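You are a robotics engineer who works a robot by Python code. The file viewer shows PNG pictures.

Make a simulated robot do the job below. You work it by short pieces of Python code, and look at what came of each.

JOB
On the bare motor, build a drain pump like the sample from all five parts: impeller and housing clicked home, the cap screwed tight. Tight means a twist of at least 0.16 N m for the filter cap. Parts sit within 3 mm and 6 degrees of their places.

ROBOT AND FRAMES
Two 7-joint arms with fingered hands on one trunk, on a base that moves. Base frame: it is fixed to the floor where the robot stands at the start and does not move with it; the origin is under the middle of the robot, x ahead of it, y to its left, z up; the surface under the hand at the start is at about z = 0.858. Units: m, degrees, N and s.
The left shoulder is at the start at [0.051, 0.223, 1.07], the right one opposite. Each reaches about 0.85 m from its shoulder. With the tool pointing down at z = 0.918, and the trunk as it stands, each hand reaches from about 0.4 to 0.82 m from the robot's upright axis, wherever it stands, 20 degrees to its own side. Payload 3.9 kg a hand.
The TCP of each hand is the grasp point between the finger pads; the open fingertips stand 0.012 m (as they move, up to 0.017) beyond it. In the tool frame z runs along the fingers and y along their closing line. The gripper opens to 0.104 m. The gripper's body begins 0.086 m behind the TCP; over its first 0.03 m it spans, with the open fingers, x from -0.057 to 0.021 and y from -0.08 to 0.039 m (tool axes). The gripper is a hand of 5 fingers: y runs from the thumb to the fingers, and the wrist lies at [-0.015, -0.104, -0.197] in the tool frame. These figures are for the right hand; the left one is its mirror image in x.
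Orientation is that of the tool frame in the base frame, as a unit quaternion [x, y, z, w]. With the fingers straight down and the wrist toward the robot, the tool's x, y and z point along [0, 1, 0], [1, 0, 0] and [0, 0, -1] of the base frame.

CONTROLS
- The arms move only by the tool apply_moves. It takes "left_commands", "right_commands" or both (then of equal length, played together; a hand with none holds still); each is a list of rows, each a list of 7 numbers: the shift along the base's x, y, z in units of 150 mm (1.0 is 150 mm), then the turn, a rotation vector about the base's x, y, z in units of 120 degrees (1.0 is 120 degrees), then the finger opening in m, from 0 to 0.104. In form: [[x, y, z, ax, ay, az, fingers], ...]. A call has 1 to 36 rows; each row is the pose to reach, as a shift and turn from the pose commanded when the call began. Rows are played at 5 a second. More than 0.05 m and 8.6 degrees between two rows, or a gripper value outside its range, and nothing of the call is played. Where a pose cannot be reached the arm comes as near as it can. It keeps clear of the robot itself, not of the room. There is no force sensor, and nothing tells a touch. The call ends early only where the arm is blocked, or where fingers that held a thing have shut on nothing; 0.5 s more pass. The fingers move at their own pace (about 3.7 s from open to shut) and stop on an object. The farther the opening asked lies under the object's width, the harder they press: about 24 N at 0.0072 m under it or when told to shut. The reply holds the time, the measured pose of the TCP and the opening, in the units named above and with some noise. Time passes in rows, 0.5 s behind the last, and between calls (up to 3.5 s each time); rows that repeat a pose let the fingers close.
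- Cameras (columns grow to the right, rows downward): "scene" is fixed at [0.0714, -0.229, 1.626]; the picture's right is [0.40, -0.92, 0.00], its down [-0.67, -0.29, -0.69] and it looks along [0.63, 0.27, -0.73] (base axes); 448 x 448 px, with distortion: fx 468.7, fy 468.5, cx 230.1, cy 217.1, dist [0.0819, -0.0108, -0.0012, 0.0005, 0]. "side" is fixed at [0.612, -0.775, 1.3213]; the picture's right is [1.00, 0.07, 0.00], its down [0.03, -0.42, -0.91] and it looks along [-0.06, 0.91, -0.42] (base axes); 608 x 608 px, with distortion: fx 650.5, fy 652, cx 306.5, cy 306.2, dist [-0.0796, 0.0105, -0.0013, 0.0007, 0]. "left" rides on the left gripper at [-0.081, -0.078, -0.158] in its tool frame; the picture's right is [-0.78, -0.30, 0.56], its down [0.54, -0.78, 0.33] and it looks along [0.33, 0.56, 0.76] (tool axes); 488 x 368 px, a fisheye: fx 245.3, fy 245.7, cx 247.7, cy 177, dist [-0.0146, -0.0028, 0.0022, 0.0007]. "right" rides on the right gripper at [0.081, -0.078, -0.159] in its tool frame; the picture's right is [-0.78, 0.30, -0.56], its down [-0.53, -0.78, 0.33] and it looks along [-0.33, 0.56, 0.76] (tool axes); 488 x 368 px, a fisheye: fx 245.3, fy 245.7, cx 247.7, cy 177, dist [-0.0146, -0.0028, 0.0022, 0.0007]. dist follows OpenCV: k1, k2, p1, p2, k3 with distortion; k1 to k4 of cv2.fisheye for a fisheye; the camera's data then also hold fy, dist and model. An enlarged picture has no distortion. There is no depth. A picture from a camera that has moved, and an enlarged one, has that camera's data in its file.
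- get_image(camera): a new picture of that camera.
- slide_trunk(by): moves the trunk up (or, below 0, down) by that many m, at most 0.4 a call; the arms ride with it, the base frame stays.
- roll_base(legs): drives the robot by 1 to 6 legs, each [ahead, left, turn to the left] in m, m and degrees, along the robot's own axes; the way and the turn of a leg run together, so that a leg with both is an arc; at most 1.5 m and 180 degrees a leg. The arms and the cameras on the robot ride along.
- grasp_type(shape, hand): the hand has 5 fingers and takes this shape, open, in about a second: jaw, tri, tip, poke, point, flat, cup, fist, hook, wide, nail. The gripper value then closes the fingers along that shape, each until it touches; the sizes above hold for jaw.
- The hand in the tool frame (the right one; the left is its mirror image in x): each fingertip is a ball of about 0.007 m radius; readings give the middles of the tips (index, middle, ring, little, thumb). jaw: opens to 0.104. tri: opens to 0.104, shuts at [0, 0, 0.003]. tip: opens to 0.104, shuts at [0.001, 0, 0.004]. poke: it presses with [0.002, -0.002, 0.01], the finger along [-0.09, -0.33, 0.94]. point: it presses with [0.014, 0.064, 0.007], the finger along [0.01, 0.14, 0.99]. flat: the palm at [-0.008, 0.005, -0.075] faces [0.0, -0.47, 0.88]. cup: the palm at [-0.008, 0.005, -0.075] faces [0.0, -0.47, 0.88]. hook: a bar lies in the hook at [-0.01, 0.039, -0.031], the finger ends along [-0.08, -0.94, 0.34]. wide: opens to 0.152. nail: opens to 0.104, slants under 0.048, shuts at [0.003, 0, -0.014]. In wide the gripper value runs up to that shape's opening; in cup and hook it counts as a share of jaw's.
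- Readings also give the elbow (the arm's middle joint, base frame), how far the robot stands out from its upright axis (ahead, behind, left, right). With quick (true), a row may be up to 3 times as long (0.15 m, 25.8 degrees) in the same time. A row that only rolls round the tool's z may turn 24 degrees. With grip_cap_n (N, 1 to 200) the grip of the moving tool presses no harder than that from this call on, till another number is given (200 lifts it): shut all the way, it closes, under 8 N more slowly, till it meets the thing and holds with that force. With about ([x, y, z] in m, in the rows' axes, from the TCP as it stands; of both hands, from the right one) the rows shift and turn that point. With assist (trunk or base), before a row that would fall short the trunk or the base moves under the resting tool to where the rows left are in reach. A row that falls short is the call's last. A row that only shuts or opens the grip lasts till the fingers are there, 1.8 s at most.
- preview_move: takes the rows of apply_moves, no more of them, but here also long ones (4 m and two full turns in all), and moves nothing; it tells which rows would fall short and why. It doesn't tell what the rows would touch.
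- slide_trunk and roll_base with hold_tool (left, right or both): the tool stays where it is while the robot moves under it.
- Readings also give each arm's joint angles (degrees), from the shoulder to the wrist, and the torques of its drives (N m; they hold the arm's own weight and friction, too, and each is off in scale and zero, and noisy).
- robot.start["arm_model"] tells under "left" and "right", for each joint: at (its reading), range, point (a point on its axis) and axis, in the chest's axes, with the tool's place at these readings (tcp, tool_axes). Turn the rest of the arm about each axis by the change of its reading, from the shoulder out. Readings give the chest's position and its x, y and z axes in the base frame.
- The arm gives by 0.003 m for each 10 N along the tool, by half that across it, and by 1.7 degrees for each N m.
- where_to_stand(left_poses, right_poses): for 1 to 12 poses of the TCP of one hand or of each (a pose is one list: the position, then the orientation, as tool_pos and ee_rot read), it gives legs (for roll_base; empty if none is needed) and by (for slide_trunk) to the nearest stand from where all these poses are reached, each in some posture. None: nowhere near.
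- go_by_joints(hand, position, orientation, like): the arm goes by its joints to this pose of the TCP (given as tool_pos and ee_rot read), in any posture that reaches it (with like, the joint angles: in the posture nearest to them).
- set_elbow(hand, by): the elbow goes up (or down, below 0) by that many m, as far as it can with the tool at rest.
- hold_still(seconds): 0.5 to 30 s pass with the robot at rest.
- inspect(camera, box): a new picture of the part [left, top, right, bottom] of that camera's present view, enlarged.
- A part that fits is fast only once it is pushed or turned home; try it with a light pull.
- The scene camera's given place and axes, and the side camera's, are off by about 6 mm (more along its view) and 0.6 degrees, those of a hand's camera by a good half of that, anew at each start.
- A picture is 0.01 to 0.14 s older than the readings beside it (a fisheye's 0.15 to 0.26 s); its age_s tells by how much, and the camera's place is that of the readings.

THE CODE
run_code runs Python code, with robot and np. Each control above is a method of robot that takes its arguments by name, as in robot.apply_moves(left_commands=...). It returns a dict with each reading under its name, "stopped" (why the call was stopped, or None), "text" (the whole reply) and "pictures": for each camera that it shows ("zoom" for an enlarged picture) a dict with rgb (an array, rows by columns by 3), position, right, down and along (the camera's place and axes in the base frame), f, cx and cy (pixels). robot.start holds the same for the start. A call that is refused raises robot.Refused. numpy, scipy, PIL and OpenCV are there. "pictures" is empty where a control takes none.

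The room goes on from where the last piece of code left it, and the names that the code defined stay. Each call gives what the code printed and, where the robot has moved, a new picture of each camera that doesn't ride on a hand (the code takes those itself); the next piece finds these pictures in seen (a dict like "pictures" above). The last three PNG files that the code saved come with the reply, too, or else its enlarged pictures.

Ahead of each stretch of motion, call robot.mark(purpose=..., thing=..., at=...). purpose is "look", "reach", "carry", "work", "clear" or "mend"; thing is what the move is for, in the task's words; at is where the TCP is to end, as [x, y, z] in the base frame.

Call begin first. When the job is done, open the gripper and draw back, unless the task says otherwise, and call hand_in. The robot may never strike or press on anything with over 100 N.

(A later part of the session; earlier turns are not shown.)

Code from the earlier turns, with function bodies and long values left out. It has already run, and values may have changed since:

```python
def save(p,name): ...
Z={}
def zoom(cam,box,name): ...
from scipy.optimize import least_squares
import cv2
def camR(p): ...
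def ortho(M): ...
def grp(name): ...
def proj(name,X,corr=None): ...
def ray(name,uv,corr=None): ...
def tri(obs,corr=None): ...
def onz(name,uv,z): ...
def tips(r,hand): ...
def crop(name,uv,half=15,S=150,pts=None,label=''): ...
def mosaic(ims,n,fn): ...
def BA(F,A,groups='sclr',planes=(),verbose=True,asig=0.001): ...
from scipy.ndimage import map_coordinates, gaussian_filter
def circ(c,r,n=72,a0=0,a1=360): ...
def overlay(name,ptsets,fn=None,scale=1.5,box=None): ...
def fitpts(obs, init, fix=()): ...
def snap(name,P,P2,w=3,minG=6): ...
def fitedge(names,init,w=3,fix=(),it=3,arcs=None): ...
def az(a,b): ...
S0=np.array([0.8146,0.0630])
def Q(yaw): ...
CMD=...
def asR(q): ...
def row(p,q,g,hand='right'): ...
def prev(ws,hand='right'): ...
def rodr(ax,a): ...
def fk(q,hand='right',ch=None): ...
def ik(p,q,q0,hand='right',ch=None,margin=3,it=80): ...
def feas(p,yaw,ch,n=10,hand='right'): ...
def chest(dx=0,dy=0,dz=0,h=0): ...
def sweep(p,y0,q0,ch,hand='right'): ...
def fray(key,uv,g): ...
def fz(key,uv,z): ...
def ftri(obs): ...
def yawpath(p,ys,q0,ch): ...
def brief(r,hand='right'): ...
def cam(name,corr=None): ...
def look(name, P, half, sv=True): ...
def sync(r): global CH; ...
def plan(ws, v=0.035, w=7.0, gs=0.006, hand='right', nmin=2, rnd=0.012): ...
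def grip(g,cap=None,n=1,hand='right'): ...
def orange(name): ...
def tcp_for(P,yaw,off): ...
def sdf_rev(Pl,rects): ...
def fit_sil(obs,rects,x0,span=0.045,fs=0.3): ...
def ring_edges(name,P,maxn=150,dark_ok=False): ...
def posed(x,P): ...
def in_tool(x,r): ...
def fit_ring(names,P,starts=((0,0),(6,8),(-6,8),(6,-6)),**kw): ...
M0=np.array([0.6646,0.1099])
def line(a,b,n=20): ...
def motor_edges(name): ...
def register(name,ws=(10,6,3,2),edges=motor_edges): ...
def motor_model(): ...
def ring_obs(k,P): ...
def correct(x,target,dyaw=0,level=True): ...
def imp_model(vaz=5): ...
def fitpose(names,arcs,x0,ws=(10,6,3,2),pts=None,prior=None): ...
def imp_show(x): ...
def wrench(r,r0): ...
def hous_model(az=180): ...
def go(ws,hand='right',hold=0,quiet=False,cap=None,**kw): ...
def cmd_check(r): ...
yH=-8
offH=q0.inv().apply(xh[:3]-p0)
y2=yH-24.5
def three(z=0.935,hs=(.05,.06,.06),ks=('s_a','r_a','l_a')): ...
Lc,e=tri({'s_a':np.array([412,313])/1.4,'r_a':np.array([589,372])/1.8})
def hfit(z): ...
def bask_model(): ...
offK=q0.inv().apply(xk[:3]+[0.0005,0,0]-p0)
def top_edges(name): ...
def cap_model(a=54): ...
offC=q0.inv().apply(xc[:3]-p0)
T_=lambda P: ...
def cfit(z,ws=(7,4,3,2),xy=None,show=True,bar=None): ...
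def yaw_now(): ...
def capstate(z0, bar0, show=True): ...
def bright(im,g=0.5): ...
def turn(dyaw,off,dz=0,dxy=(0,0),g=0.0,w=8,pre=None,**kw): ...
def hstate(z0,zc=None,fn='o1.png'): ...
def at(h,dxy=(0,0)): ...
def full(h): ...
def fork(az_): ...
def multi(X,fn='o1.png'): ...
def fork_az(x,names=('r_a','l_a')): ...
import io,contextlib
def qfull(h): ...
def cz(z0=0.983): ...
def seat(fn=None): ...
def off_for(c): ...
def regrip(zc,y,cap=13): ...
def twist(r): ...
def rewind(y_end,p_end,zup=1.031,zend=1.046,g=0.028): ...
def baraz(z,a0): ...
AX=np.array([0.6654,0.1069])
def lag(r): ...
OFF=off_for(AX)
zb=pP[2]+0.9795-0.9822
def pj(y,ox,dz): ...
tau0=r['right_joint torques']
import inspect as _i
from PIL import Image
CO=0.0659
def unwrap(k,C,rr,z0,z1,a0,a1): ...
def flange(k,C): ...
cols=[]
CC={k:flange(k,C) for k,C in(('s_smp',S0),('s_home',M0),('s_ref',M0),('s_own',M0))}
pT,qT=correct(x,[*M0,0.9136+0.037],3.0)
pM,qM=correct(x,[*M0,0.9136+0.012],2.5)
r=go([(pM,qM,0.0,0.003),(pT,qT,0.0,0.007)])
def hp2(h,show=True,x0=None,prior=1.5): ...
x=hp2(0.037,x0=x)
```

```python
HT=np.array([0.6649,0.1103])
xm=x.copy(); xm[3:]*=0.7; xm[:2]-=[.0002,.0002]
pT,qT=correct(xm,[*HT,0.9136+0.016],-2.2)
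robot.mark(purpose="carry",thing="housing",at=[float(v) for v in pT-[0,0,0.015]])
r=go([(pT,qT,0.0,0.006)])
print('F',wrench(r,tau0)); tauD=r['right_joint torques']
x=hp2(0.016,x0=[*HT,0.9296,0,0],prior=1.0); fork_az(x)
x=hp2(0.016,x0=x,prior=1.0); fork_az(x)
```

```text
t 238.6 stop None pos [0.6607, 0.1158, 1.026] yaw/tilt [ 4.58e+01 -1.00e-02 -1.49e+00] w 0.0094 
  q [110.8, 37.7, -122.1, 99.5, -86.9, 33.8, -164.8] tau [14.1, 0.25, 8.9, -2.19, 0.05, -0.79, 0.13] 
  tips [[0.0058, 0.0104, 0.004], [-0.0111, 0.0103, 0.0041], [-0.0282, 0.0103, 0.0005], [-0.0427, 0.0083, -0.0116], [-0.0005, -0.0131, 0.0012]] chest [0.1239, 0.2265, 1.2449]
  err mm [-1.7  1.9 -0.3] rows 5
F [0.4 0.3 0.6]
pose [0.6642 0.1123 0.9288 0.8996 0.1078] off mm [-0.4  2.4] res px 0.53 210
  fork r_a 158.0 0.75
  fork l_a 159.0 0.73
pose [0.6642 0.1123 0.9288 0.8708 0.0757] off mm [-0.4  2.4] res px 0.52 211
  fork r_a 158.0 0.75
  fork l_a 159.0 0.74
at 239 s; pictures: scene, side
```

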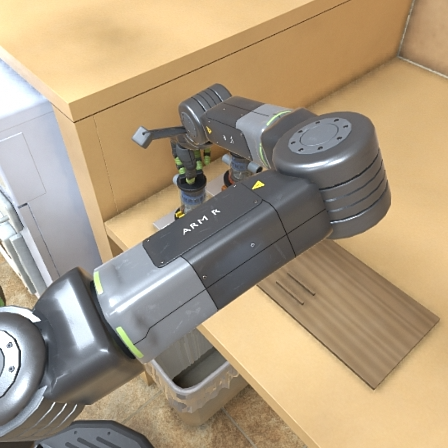

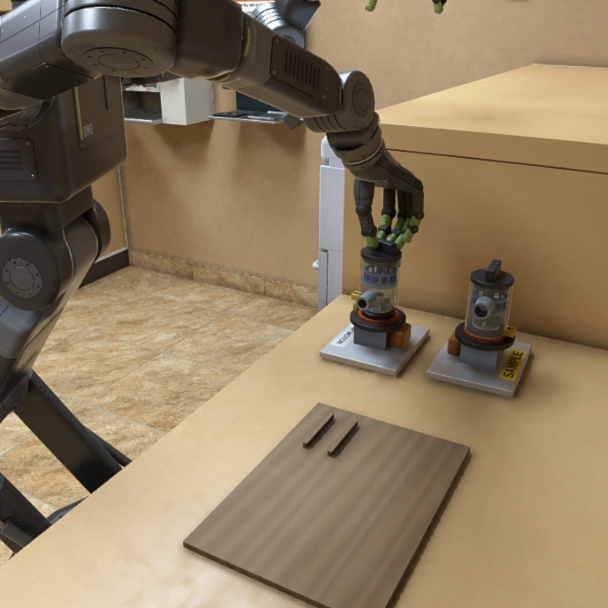

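View /workdir/runs/start0/o1.png

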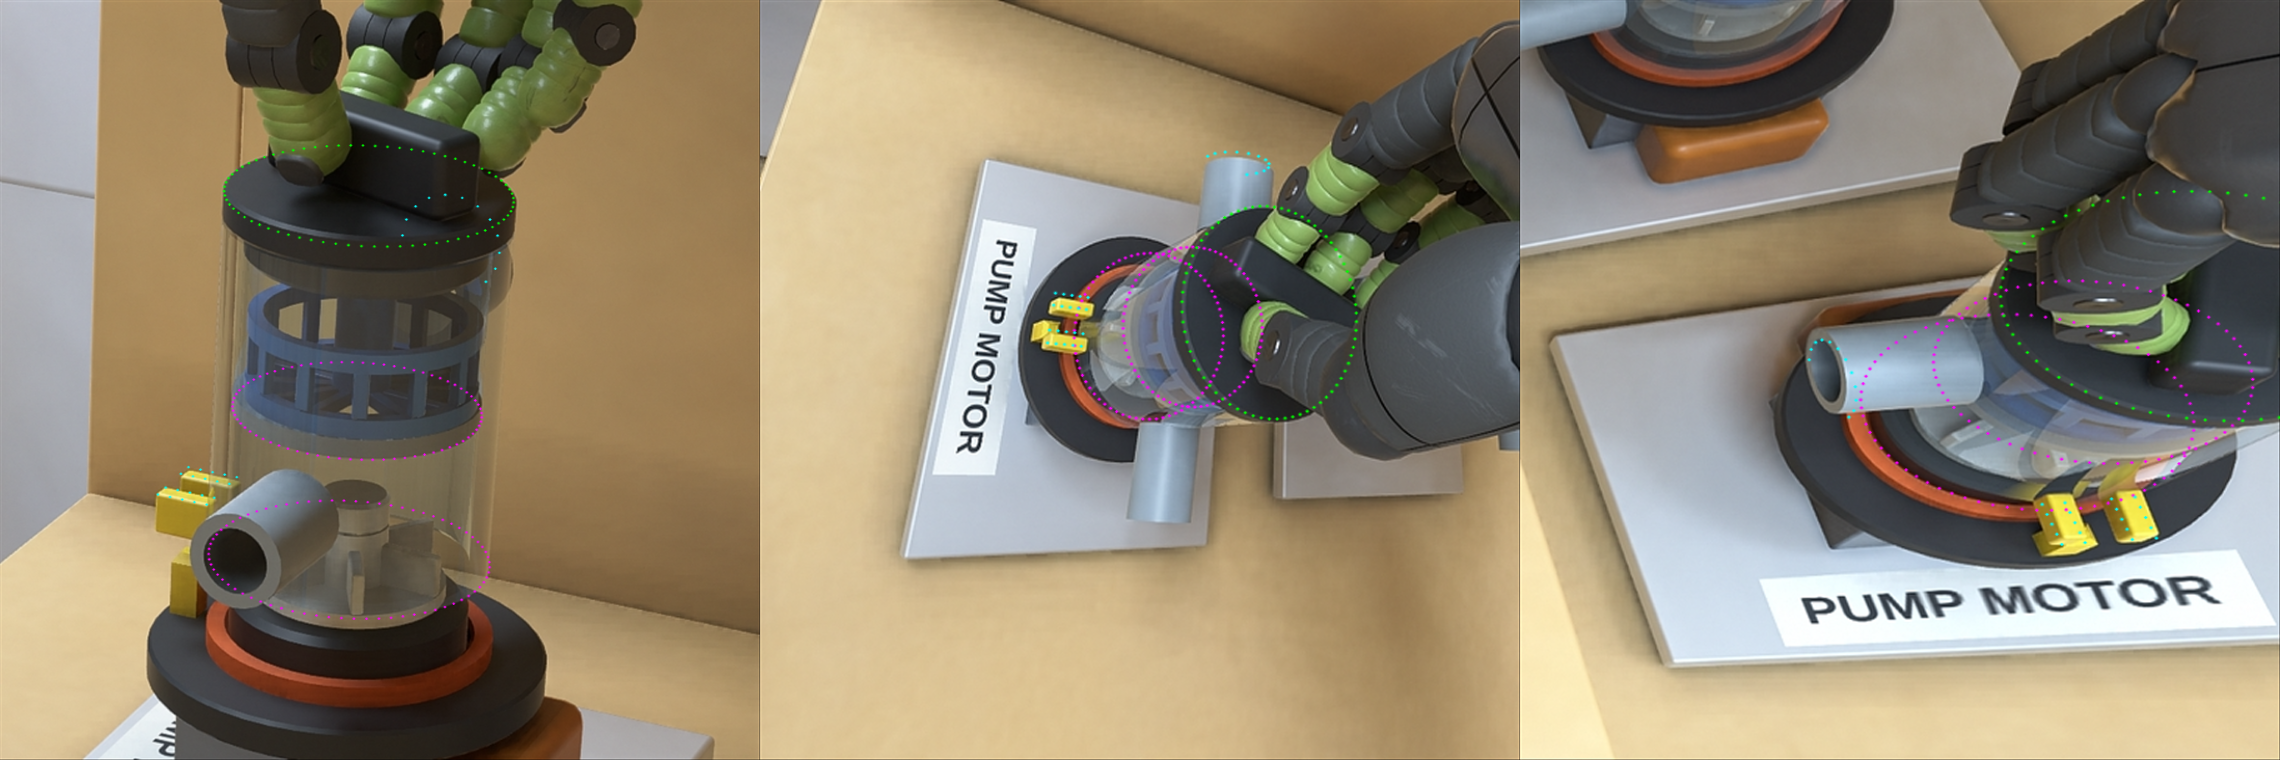

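```python
def seat2(h=0,ref='s_home',n=2):
    acc=[]
    for i in range(n):
        look('s_e',[*M0,0.95],0.07,False); acc.append(np.array(Z['s_e']['rgb'],np.float32))
    b=np.mean(acc,0); a=np.array(Z[ref]['rgb'],np.float32); out=[]
    for (x0,y0,x1,y1),P in zip([(138,440,222,528),(104,418,152,455),(300,352,400,392)],[[.644,.063,.93],[.628,.118,.918],[.672,.086,.948]]):
        d=(proj(ref,np.array([P])+[0,0,h])-proj(ref,np.array([P])))[0]; dx,dy=int(round(d[0])),int(round(d[1]))
        sx=(proj(ref,np.array([P])+[.001,0,0])-proj(ref,np.array([P])))[0,0]; sy=(proj(ref,np.array([P])+[0,0,.001])-proj(ref,np.array([P])))[0,1]
        f=lambda im:cv2.resize(im,None,fx=4,fy=4,interpolation=cv2.INTER_CUBIC)
        m=cv2.matchTemplate(f(b[y0+dy-20:y1+dy+20,x0+dx-20:x1+dx+20]),f(a[y0:y1,x0:x1]),cv2.TM_CCOEFF_NORMED); _,s,_,l=cv2.minMaxLoc(m)
        out.append((round(float(((l[0]-80)/4+dx-d[0])/sx),2),round(float(((l[1]-80)/4+dy-d[1])/sy+1000*h),2),round(s,2)))
    print('   outlet, fork, ledge (right, up, score)',out); return out
seat2(0.015)
look('r_1',[*M0,0.93],0.075,False); register('r_1'); look('l_1',[*M0,0.94],0.09,False); Z['l_1']['position']=Z['l_1']['position']+[.0011,-.0023,-.0011]; register('l_1')
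Xn=np.array([*HT,0.9283,0,0])
ims=[cv2.resize(overlay(k,[posed(Xn,np.vstack([circ([0,0,0],.0293)])),posed(Xn,circ([0,0,CO+.0152],.0291)),posed(Xn,fork(156))],None,2),(1000,1000)) for k in('r_1','l_1')]
Image.fromarray(np.hstack(ims)).save('o1.png')
```

```text
   outlet, fork, ledge (right, up, score) [(-1.36, 17.09, 0.85), (-0.54, 15.84, 0.72), (1.18, 17.47, 0.75)]
r_1 shift mm [ 1.5  1.5 -1.5] res 0.25 122
l_1 shift mm [-0.6  0.4 -0.4] res 0.23 91
at 239 s; pictures: o1.png
```

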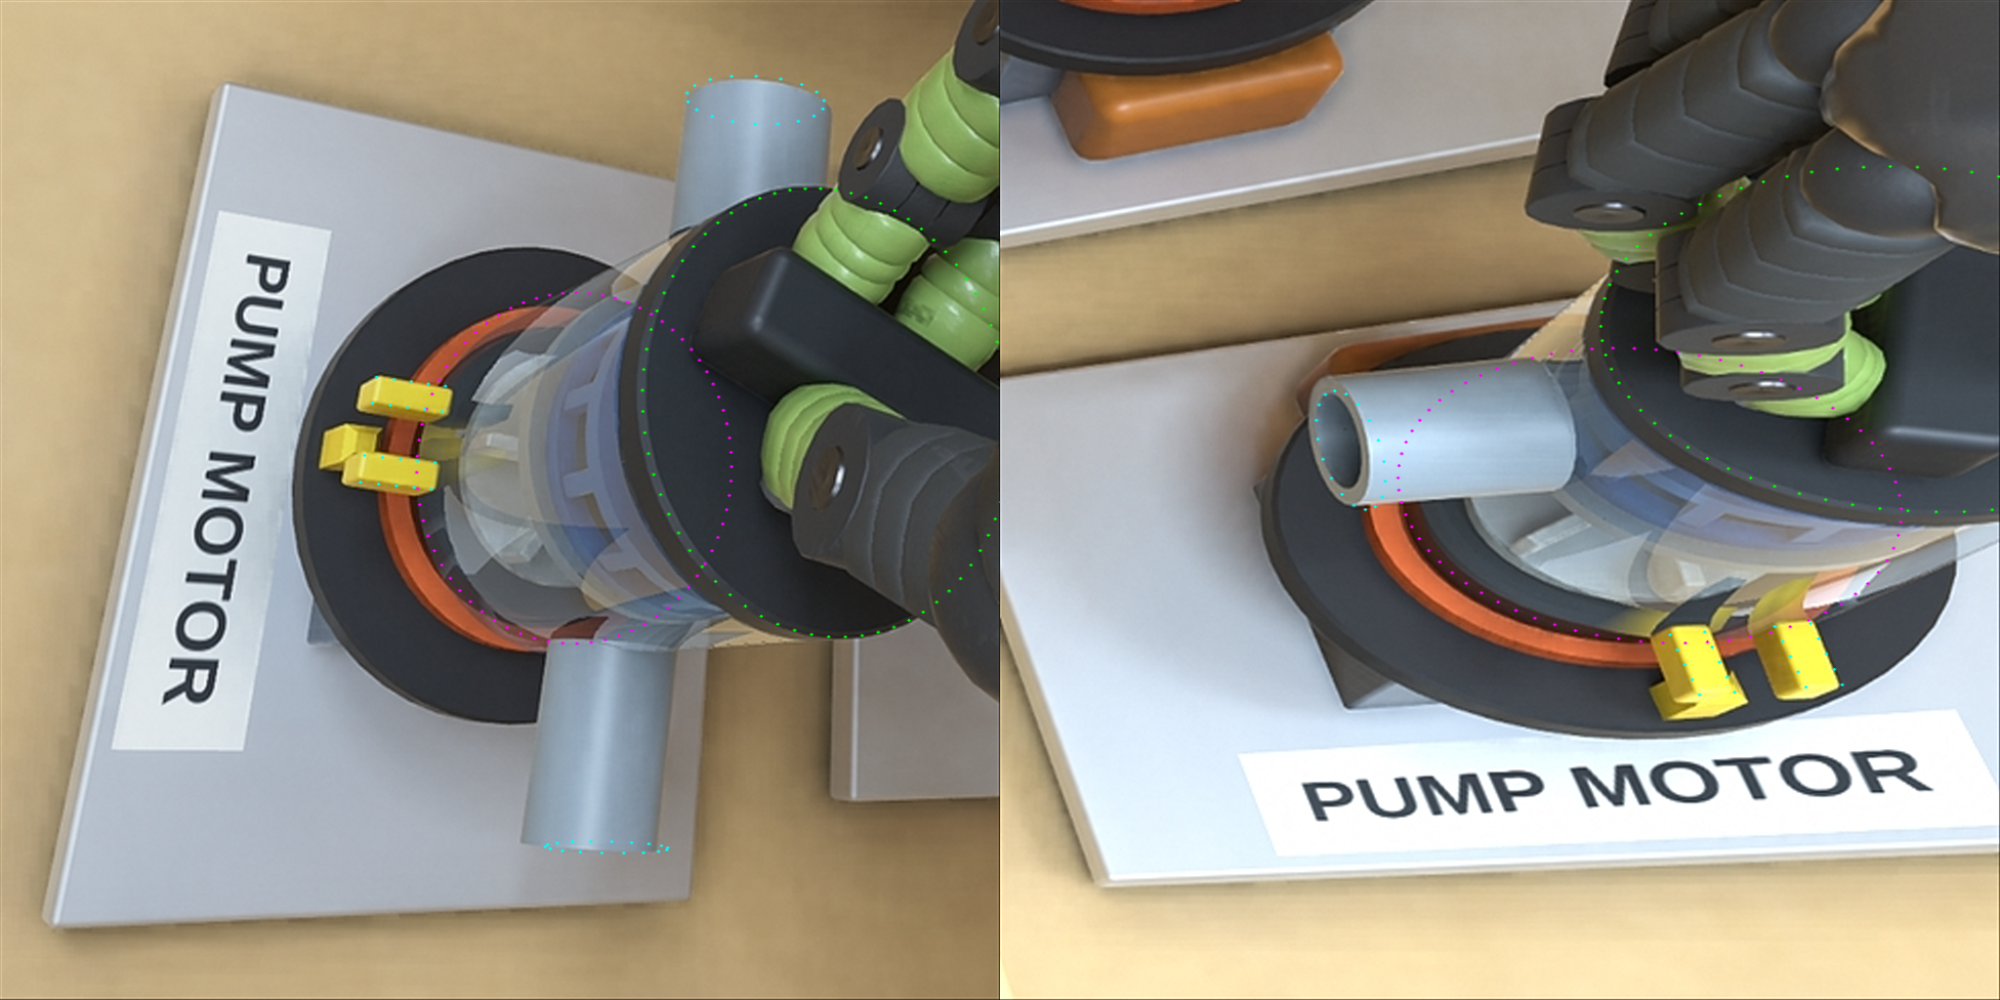

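View /workdir/runs/start0/o1.png

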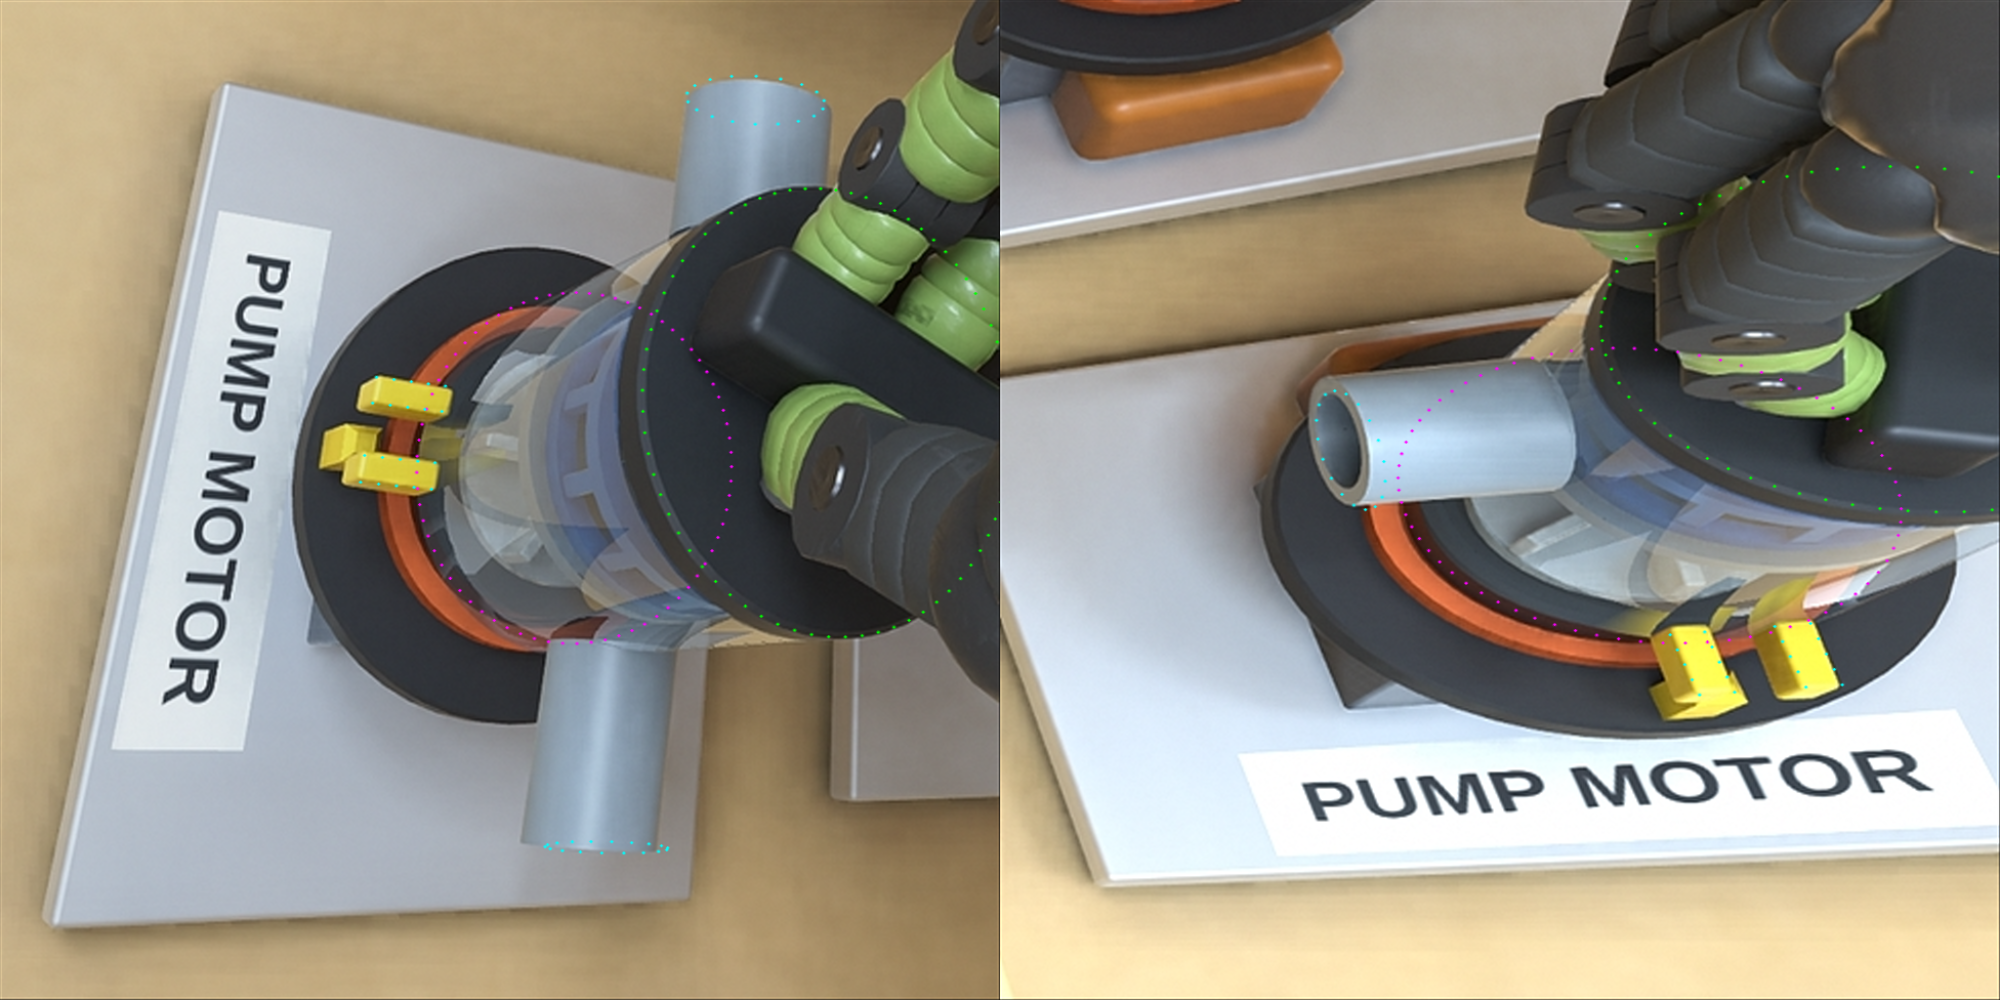

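```python
xm=np.array([*(HT+[-0.0004,0.0009]),0.9136+0.0162,0.3,0])
pT,qT=correct(xm,[*HT,0.9136+0.004],0.7)
r=go([(pT+[0,0,.009],qT,0.0,0.003),(pT,qT,0.0,0.003)])
print('F',wrench(r,tau0),wrench(r,tauD)); seat2(0.004)
x=hp2(0.004,x0=[*HT,0.9176,0,0],prior=1.0); fork_az(x)
Image.fromarray(Z['s_e']['rgb']).resize((912,912),Image.LANCZOS).save('o2.png')
```

```text
t 240.4 stop None pos [0.6613, 0.1147, 1.0135] yaw/tilt [ 4.621e+01  4.000e-02 -1.340e+00] w 0.0093 
  q [109.1, 37.6, -122.3, 98.8, -87.6, 32.7, -165.5] tau [14.9, -0.46, 8.78, -1.52, 0.07, -0.8, 0.17] 
  tips [[0.0058, 0.0104, 0.004], [-0.0113, 0.0116, 0.0032], [-0.0284, 0.0105, 0.0009], [-0.0427, 0.0083, -0.0116], [0.0004, -0.013, 0.0032]] chest [0.1239, 0.2263, 1.2449]
  err mm [-1.5  1.2 -0.6] rows 6
F [-0.6  0.5  1.7] [-1.1  0.2  1.1]
   outlet, fork, ledge (right, up, score) [(-0.1, 3.3, 0.96), (0.17, 3.41, 0.98), (0.24, 2.44, 0.86)]
pose [0.6645 0.1115 0.9166 1.3633 0.4589] off mm [-0.1  1.6] res px 0.51 236
  fork r_a 156.75 0.79
  fork l_a 157.75 0.7
at 240 s; pictures: scene, side, o2.png
```

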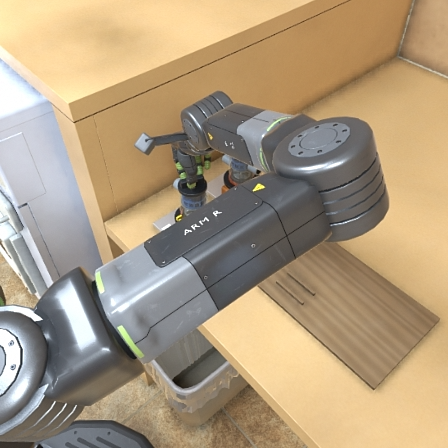

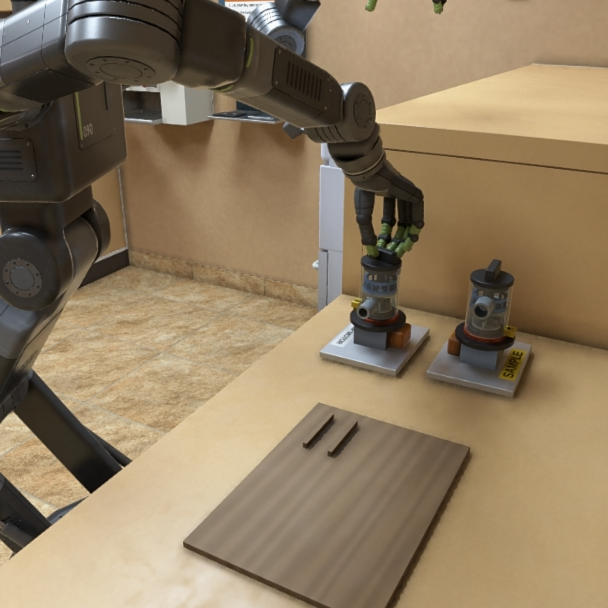

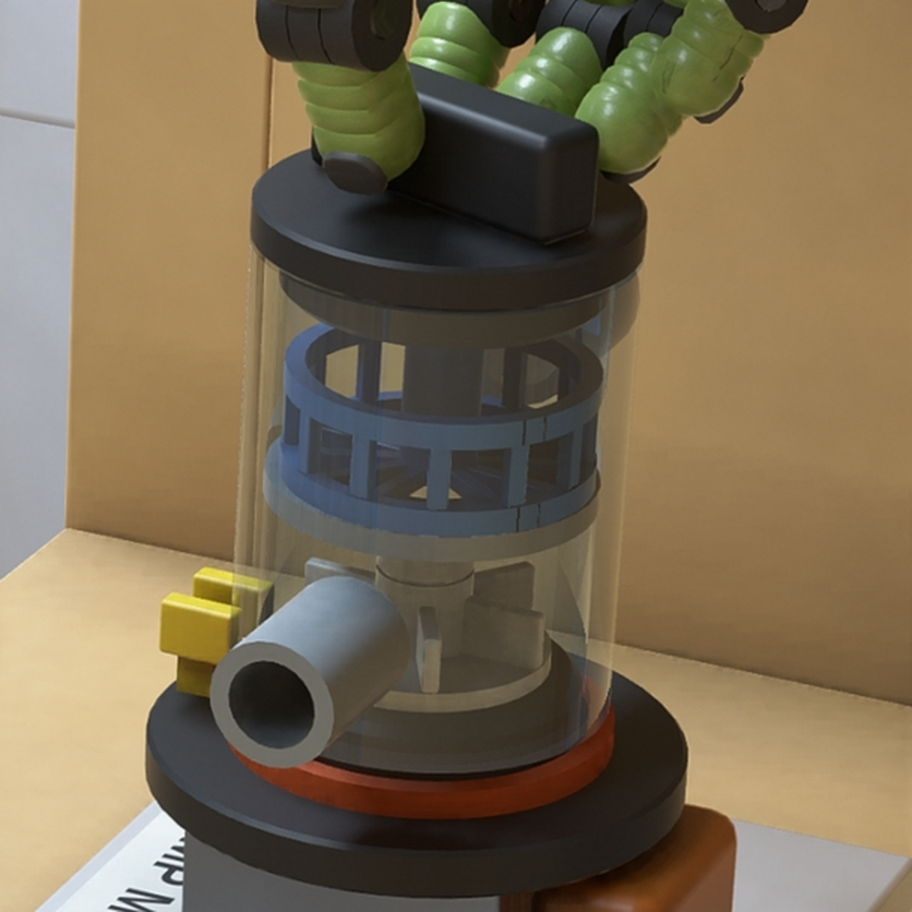

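```python
pD=CMD['right'][0]+[-0.0003,0.0008,0]; qD=CMD['right'][1]; tauD=r['right_joint torques']
robot.mark(purpose="work",thing="housing",at=[float(v) for v in pD-[0,0,0.004]])
LOG=[]
def step(dz,v=0.0015,h=0.001,g=0.0):
    r=go([(pD+[0,0,dz],qD,g,v)],quiet=True)
    print('dz',dz,'tcp',r['right_tool_pos'],'err',np.round(1000*(np.array(r['right_tool_pos'])-CMD['right'][0]),1),'F',wrench(r,tau0),'tau',r['right_joint torques'],'w',r['right_grip_width'],'\n   tips',r['right_fingertips'])
    s=seat2(h); LOG.append((dz,r,s,Z['s_e']['rgb'])); return r
for dz in(-0.003,-0.0055): step(dz)
Image.fromarray(np.hstack([l[3] for l in LOG])).save('o2.png')
```

```text
dz -0.003 tcp [0.6605, 0.1158, 1.0116] err [-2.   1.5  0.5] F [-0.3  0.9 -2. ] tau [12.92, -0.82, 7.92, -1.48, 0.12, -0.48, 0.14] w 0.0094 
   tips [[0.0058, 0.0104, 0.004], [-0.0108, 0.0093, 0.0026], [-0.0284, 0.0105, 0.0009], [-0.0427, 0.0083, -0.0116], [0.0004, -0.013, 0.0032]]
   outlet, fork, ledge (right, up, score) [(-0.31, 1.47, 0.99), (0.09, 1.35, 0.99), (0.06, 1.22, 0.97)]
dz -0.0055 tcp [0.6609, 0.1158, 1.0099] err [-1.6  1.5  1.3] F [-1.1  1.6 -3.4] tau [12.13, -1.16, 7.36, -0.49, 0.17, -0.43, 0.19] w 0.0094 
   tips [[0.0058, 0.0104, 0.004], [-0.0108, 0.0093, 0.0026], [-0.0284, 0.0105, 0.0009], [-0.0427, 0.0083, -0.0116], [0.0004, -0.013, 0.0032]]
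   outlet, fork, ledge (right, up, score) [(-0.59, 0.0, 1.0), (-0.03, 0.0, 0.99), (-0.11, -0.12, 0.99)]
at 242 s; pictures: scene, side, o2.png
```

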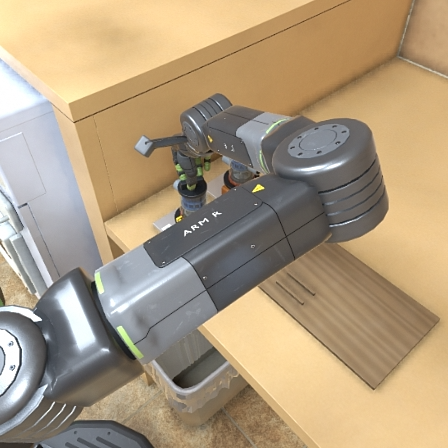

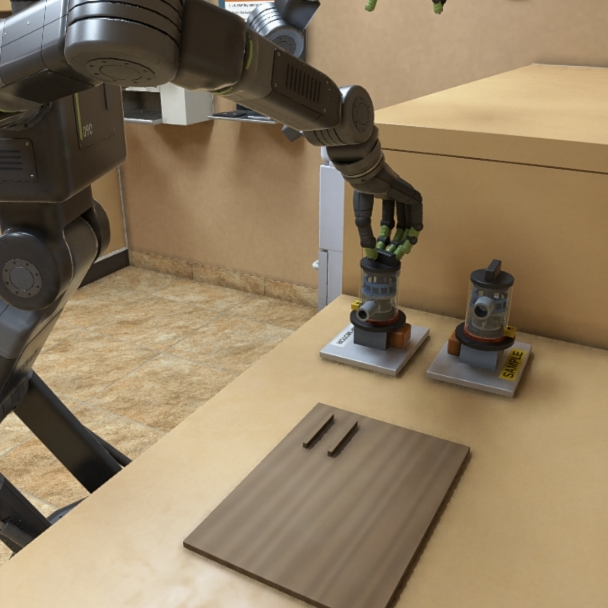

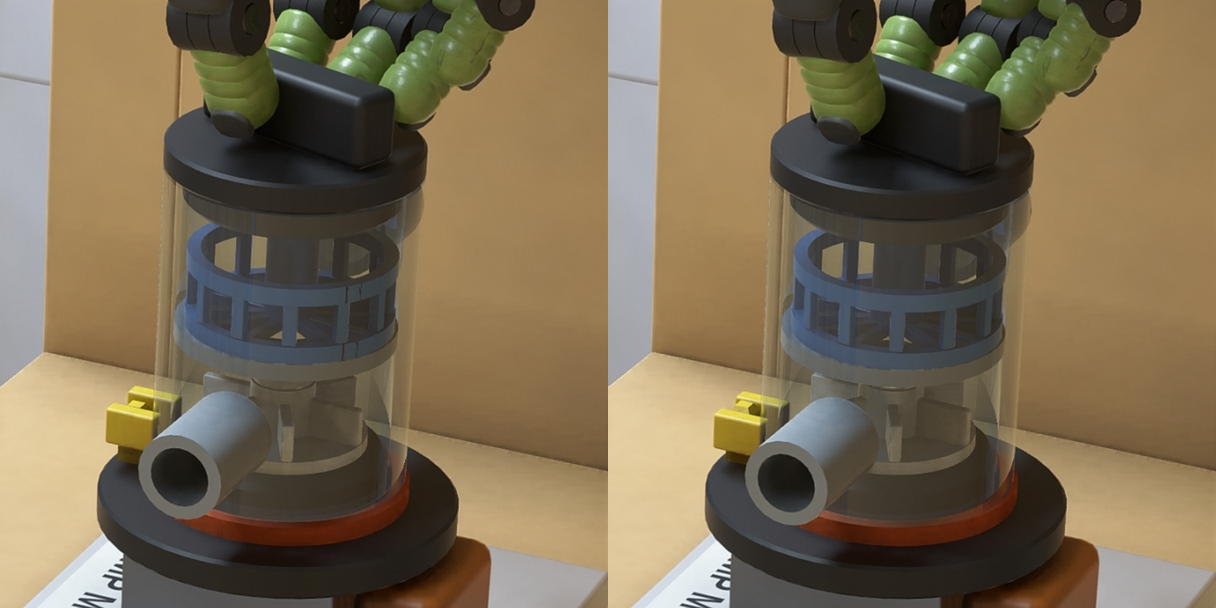

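```python
step(-0.015,0.002,0)
step(-0.004,0.003,0)
Image.fromarray(np.hstack([l[3] for l in LOG[-2:]])).save('o2.png')
```

```text
dz -0.015 tcp [0.6609, 0.1159, 1.0076] err [-1.6  1.6  8.5] F [  1.9   3.5 -14.6] tau [7.14, -1.96, 3.91, -0.56, 0.12, 0.1, 0.09] w 0.0098 
   tips [[0.0069, 0.0094, 0.0034], [-0.0108, 0.0093, 0.0026], [-0.0278, 0.0098, -0.0003], [-0.0427, 0.0083, -0.0116], [-0.0013, -0.0138, 0.0038]]
   outlet, fork, ledge (right, up, score) [(-0.5, 0.0, 0.99), (0.06, 0.0, 0.99), (0.0, -0.12, 0.99)]
dz -0.004 tcp [0.6608, 0.1151, 1.0092] err [-1.7  0.8 -0.9] F [ 0.2  1.  -0.8] tau [13.59, -0.66, 8.37, -1.95, 0.16, -0.68, 0.12] w 0.0094 
   tips [[0.0069, 0.0094, 0.0034], [-0.0108, 0.0093, 0.0026], [-0.0278, 0.0098, -0.0003], [-0.0427, 0.0083, -0.0116], [-0.0013, -0.0138, 0.0038]]
   outlet, fork, ledge (right, up, score) [(-0.61, 0.12, 1.0), (0.06, 0.0, 0.99), (-0.06, 0.06, 0.98)]
at 245 s; pictures: scene, side, o2.png
```

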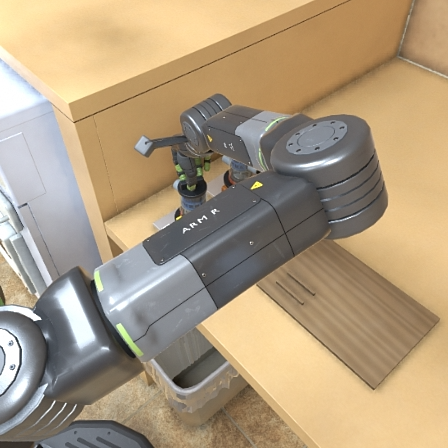

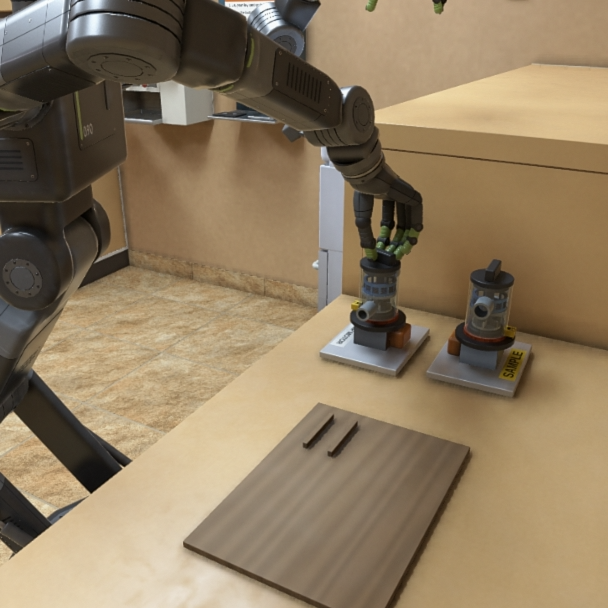

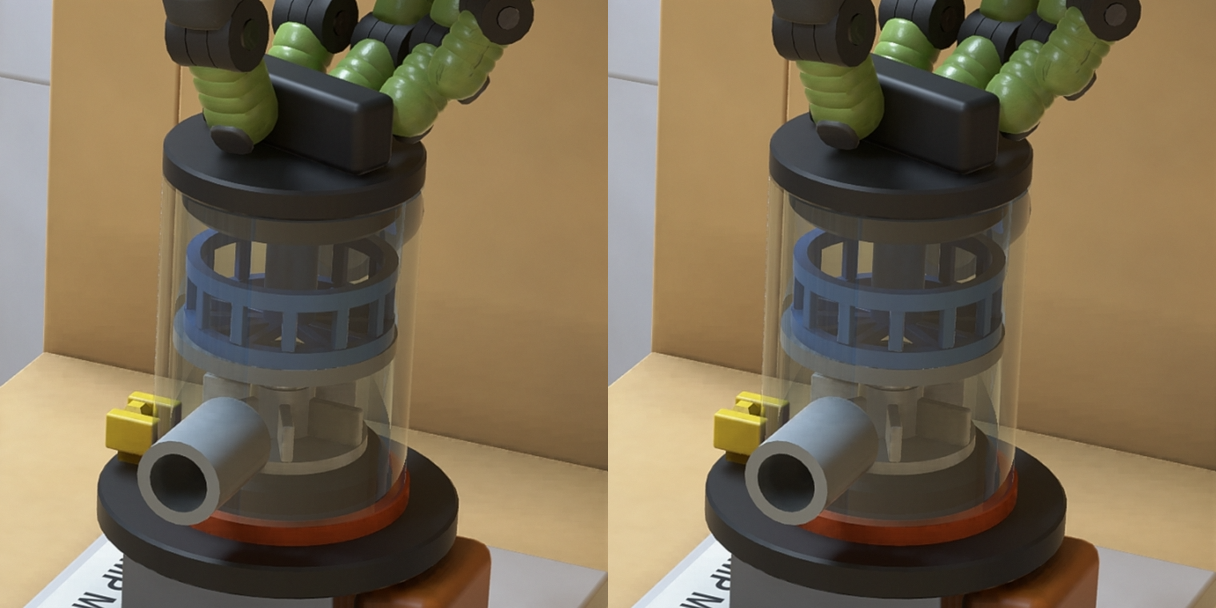

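```python
for dz in(-0.002,-0.0005):
    r=step(dz,0.0015,0)
    if np.mean([s[1] for s in LOG[-1][2]])>0.4: break
Image.fromarray(np.hstack([l[3] for l in LOG[-2:]])).save('o2.png')
```

```text
dz -0.002 tcp [0.6593, 0.1149, 1.0109] err [-3.2  0.6 -1.2] F [-0.7  0.3  2.5] tau [15.38, -0.87, 9.19, -1.7, -0.01, -0.73, 0.21] w 0.0094 
   tips [[0.0065, 0.0101, 0.0039], [-0.0104, 0.0098, 0.0032], [-0.0281, 0.0098, 0.0004], [-0.0427, 0.0083, -0.0116], [0.0007, -0.0127, 0.0029]]
   outlet, fork, ledge (right, up, score) [(-0.66, 2.32, 0.98), (0.06, 1.93, 0.97), (-0.22, 2.33, 0.89)]
at 246 s; pictures: scene, side, o2.png
```

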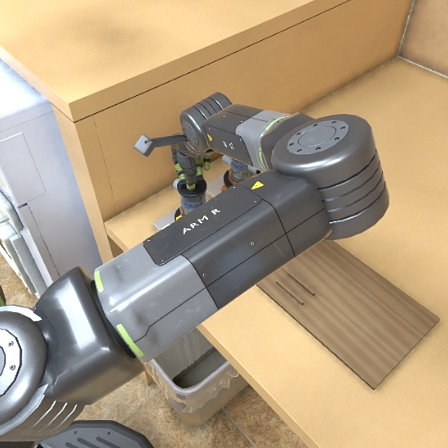

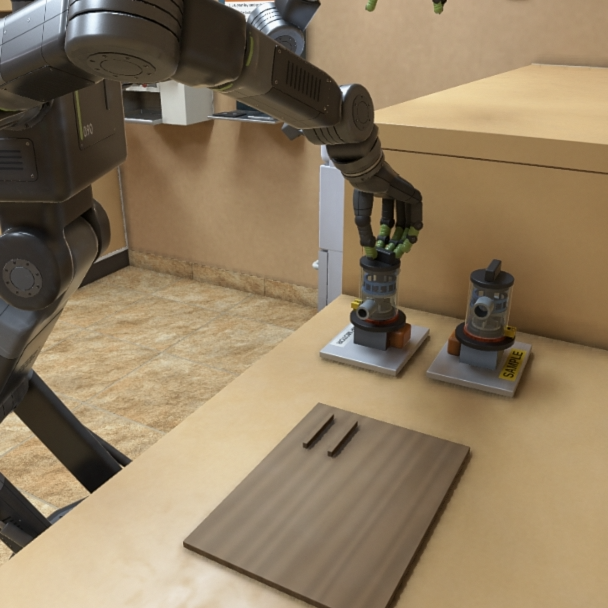

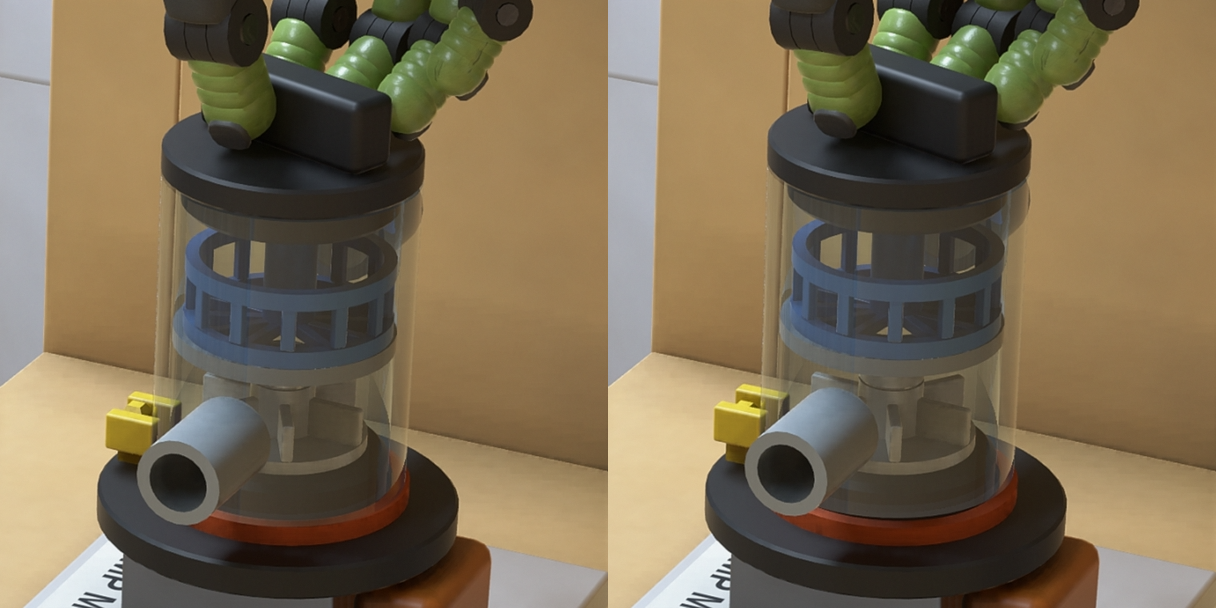

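```python
robot.mark(purpose="mend",thing="housing",at=[float(v) for v in CMD['right'][0]])
r=go([(pD+[0,0,-0.003],qD,0.03,0.001)],gs=0.008,hold=1)
s=seat2(0.001,n=3); print('F',wrench(r,tau0))
print(yH,y2,offH,zb)
Image.fromarray(Z['s_e']['rgb']).resize((912,912),Image.LANCZOS).save('o2.png')
```

```text
t 248.2 stop None pos [0.6605, 0.1136, 1.0111] yaw/tilt [46.21  0.19 -1.4 ] w 0.0293 
  q [109.5, 37.3, -123.3, 99.0, -87.7, 31.9, -165.1] tau [14.18, -0.11, 8.4, -1.4, 0.02, -0.8, 0.19] 
  tips [[0.0057, 0.0221, 0.0034], [-0.0111, 0.0221, 0.0042], [-0.0276, 0.0228, 0.0007], [-0.0419, 0.0245, -0.0116], [-0.001, -0.0229, 0.0028]] chest [0.1219, 0.2274, 1.247]
  err mm [-2.  -0.7  0. ] rows 6
   outlet, fork, ledge (right, up, score) [(-0.26, 1.53, 0.99), (-0.09, 1.48, 0.98), (-0.11, 1.47, 0.97)]
F [-0.2  0.6  0.3]
-8 -32.5 [ 0.00101018 -0.00211255  0.0658561 ] 1.0120091282057786
at 248 s; pictures: scene, side, o2.png
```

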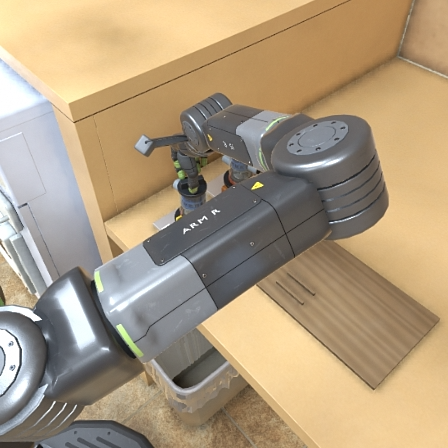

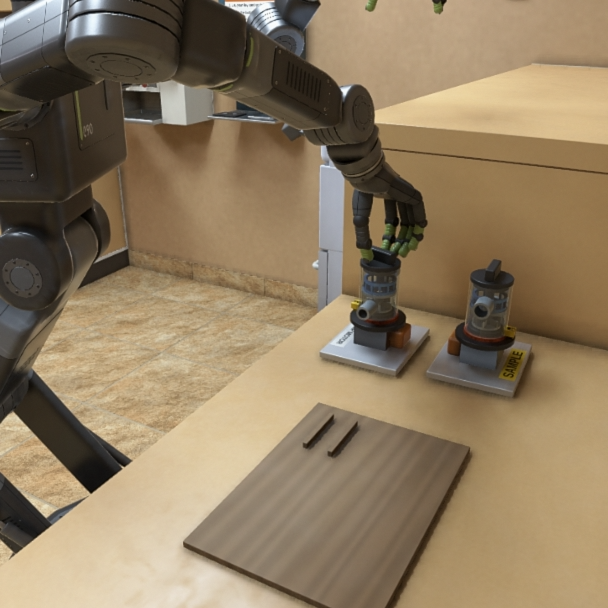

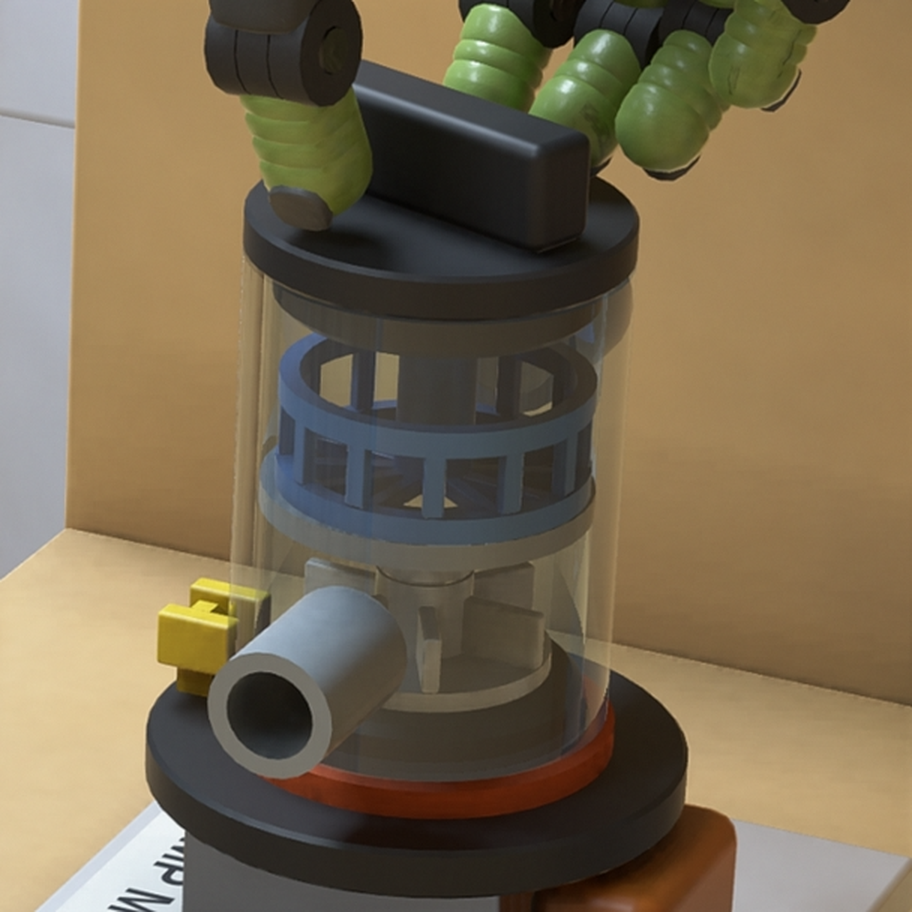

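```python
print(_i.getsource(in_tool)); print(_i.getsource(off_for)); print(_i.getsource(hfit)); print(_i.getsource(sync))
print(T_,Lc, OFF, offK, offC)
cz(0.9805); seat2(0.0015)
x=hp2(0.0015,x0=[*HT,0.915,0,0],prior=1.0); fork_az(x)
print(tcp_for([*HT,0.9151],-32.5,offH), tcp_for([*AX,0.9151],-32.5,[0,-0.001,0.06]))
```

```text
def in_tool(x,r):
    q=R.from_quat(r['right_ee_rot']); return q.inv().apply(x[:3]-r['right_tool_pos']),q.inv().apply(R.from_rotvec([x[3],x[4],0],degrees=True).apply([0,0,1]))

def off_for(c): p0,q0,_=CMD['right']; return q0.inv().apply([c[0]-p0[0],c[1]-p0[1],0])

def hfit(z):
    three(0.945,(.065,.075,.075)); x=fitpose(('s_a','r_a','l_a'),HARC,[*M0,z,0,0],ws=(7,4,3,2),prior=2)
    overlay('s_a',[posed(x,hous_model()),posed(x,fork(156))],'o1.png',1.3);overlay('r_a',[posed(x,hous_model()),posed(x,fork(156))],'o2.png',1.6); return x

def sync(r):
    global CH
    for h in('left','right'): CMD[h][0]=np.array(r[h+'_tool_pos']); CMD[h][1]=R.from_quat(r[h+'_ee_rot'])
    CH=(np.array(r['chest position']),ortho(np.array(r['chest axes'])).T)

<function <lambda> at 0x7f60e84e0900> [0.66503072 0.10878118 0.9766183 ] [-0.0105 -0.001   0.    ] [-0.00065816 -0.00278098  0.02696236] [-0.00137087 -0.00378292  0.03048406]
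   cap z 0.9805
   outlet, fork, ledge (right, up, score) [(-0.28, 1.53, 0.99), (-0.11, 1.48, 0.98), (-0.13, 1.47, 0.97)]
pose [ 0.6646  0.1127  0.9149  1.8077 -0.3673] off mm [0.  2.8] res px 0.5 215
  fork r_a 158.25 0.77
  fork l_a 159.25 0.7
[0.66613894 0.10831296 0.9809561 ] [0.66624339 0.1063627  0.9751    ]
at 248 s; pictures: o2.png
```

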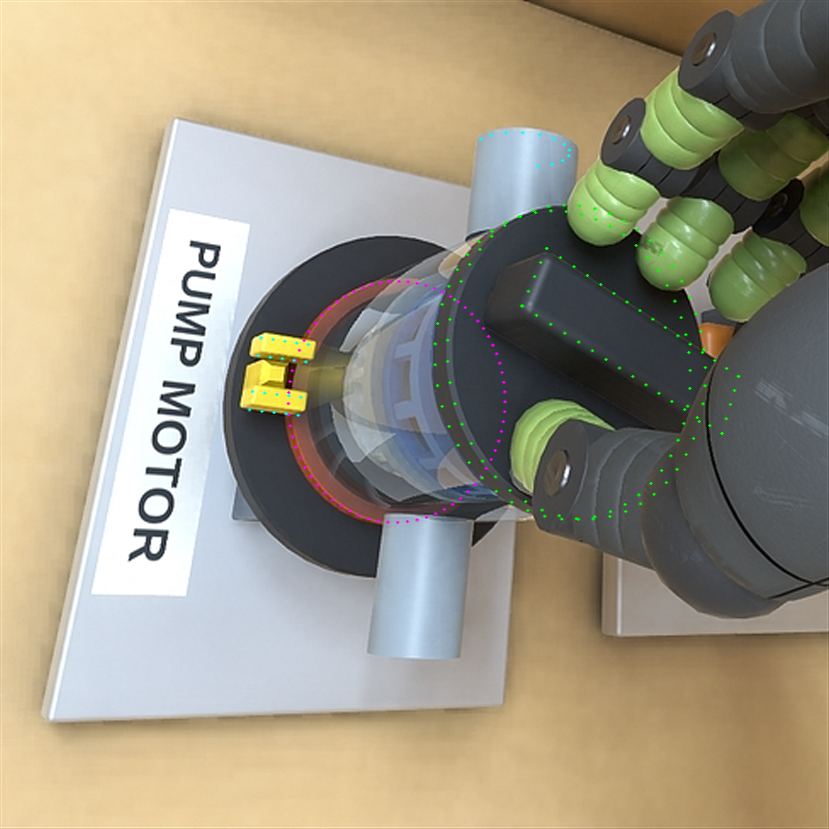

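```python
YB=-30
pB_=np.array([*tcp_for([*HT,0],YB,[0.0005,-0.002,0])[:2],0.977]); print(pB_)
robot.mark(purpose="reach",thing="housing",at=[float(v) for v in pB_])
p_=CMD['right'][0].copy()
r=go([(p_+[0,0,0.008],42,0.06),([*pB_[:2],1.018],YB,0.104)],gs=0.006,w=7.5)
r=robot.grasp_type(shape='tri',hand='right'); brief(r)
look('s_a',[*M0,0.99],0.09,False); look('r_a',[*M0,0.98],0.12,False)
Image.fromarray(np.hstack([cv2.resize(Z[k]['rgb'],(800,800)) for k in('s_a','r_a')])).save('o1.png')
```

```text
[0.66638205 0.10886699 0.977     ]
t 251.9 stop None pos [0.6651, 0.1086, 1.0179] yaw/tilt [-29.74  -0.07  -0.35] w 0.1028 
  q [109.3, 22.4, -120.0, 101.2, -113.4, 76.8, -66.7] tau [14.63, 0.55, 6.98, -1.75, -0.63, 0.18, 0.09] 
  tips [[0.0059, 0.0576, 0.0027], [-0.0114, 0.0589, 0.0034], [-0.0285, 0.0597, -0.0002], [-0.0428, 0.0571, -0.0193], [0.0004, -0.0601, 0.0024]] chest [0.122, 0.228, 1.247]
  err mm [-1.3 -0.3 -0.1] rows 16
t 252.8 stop None pos [0.6637, 0.1102, 1.018] yaw/tilt [-30.     0.04  -0.16] w 0.1027 
  q [109.4, 22.4, -119.9, 101.3, -113.2, 76.9, -66.7] tau [14.59, 0.27, 7.57, -1.74, -0.54, 0.21, 0.11] 
  tips [[0.0084, 0.0576, 0.0032], [-0.0085, 0.0588, 0.0043], [-0.0246, -0.0071, -0.053], [-0.0367, -0.0094, -0.0571], [-0.0001, -0.0593, 0.0021]] chest [0.122, 0.2279, 1.247]
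at 253 s; pictures: scene, side, o1.png
```

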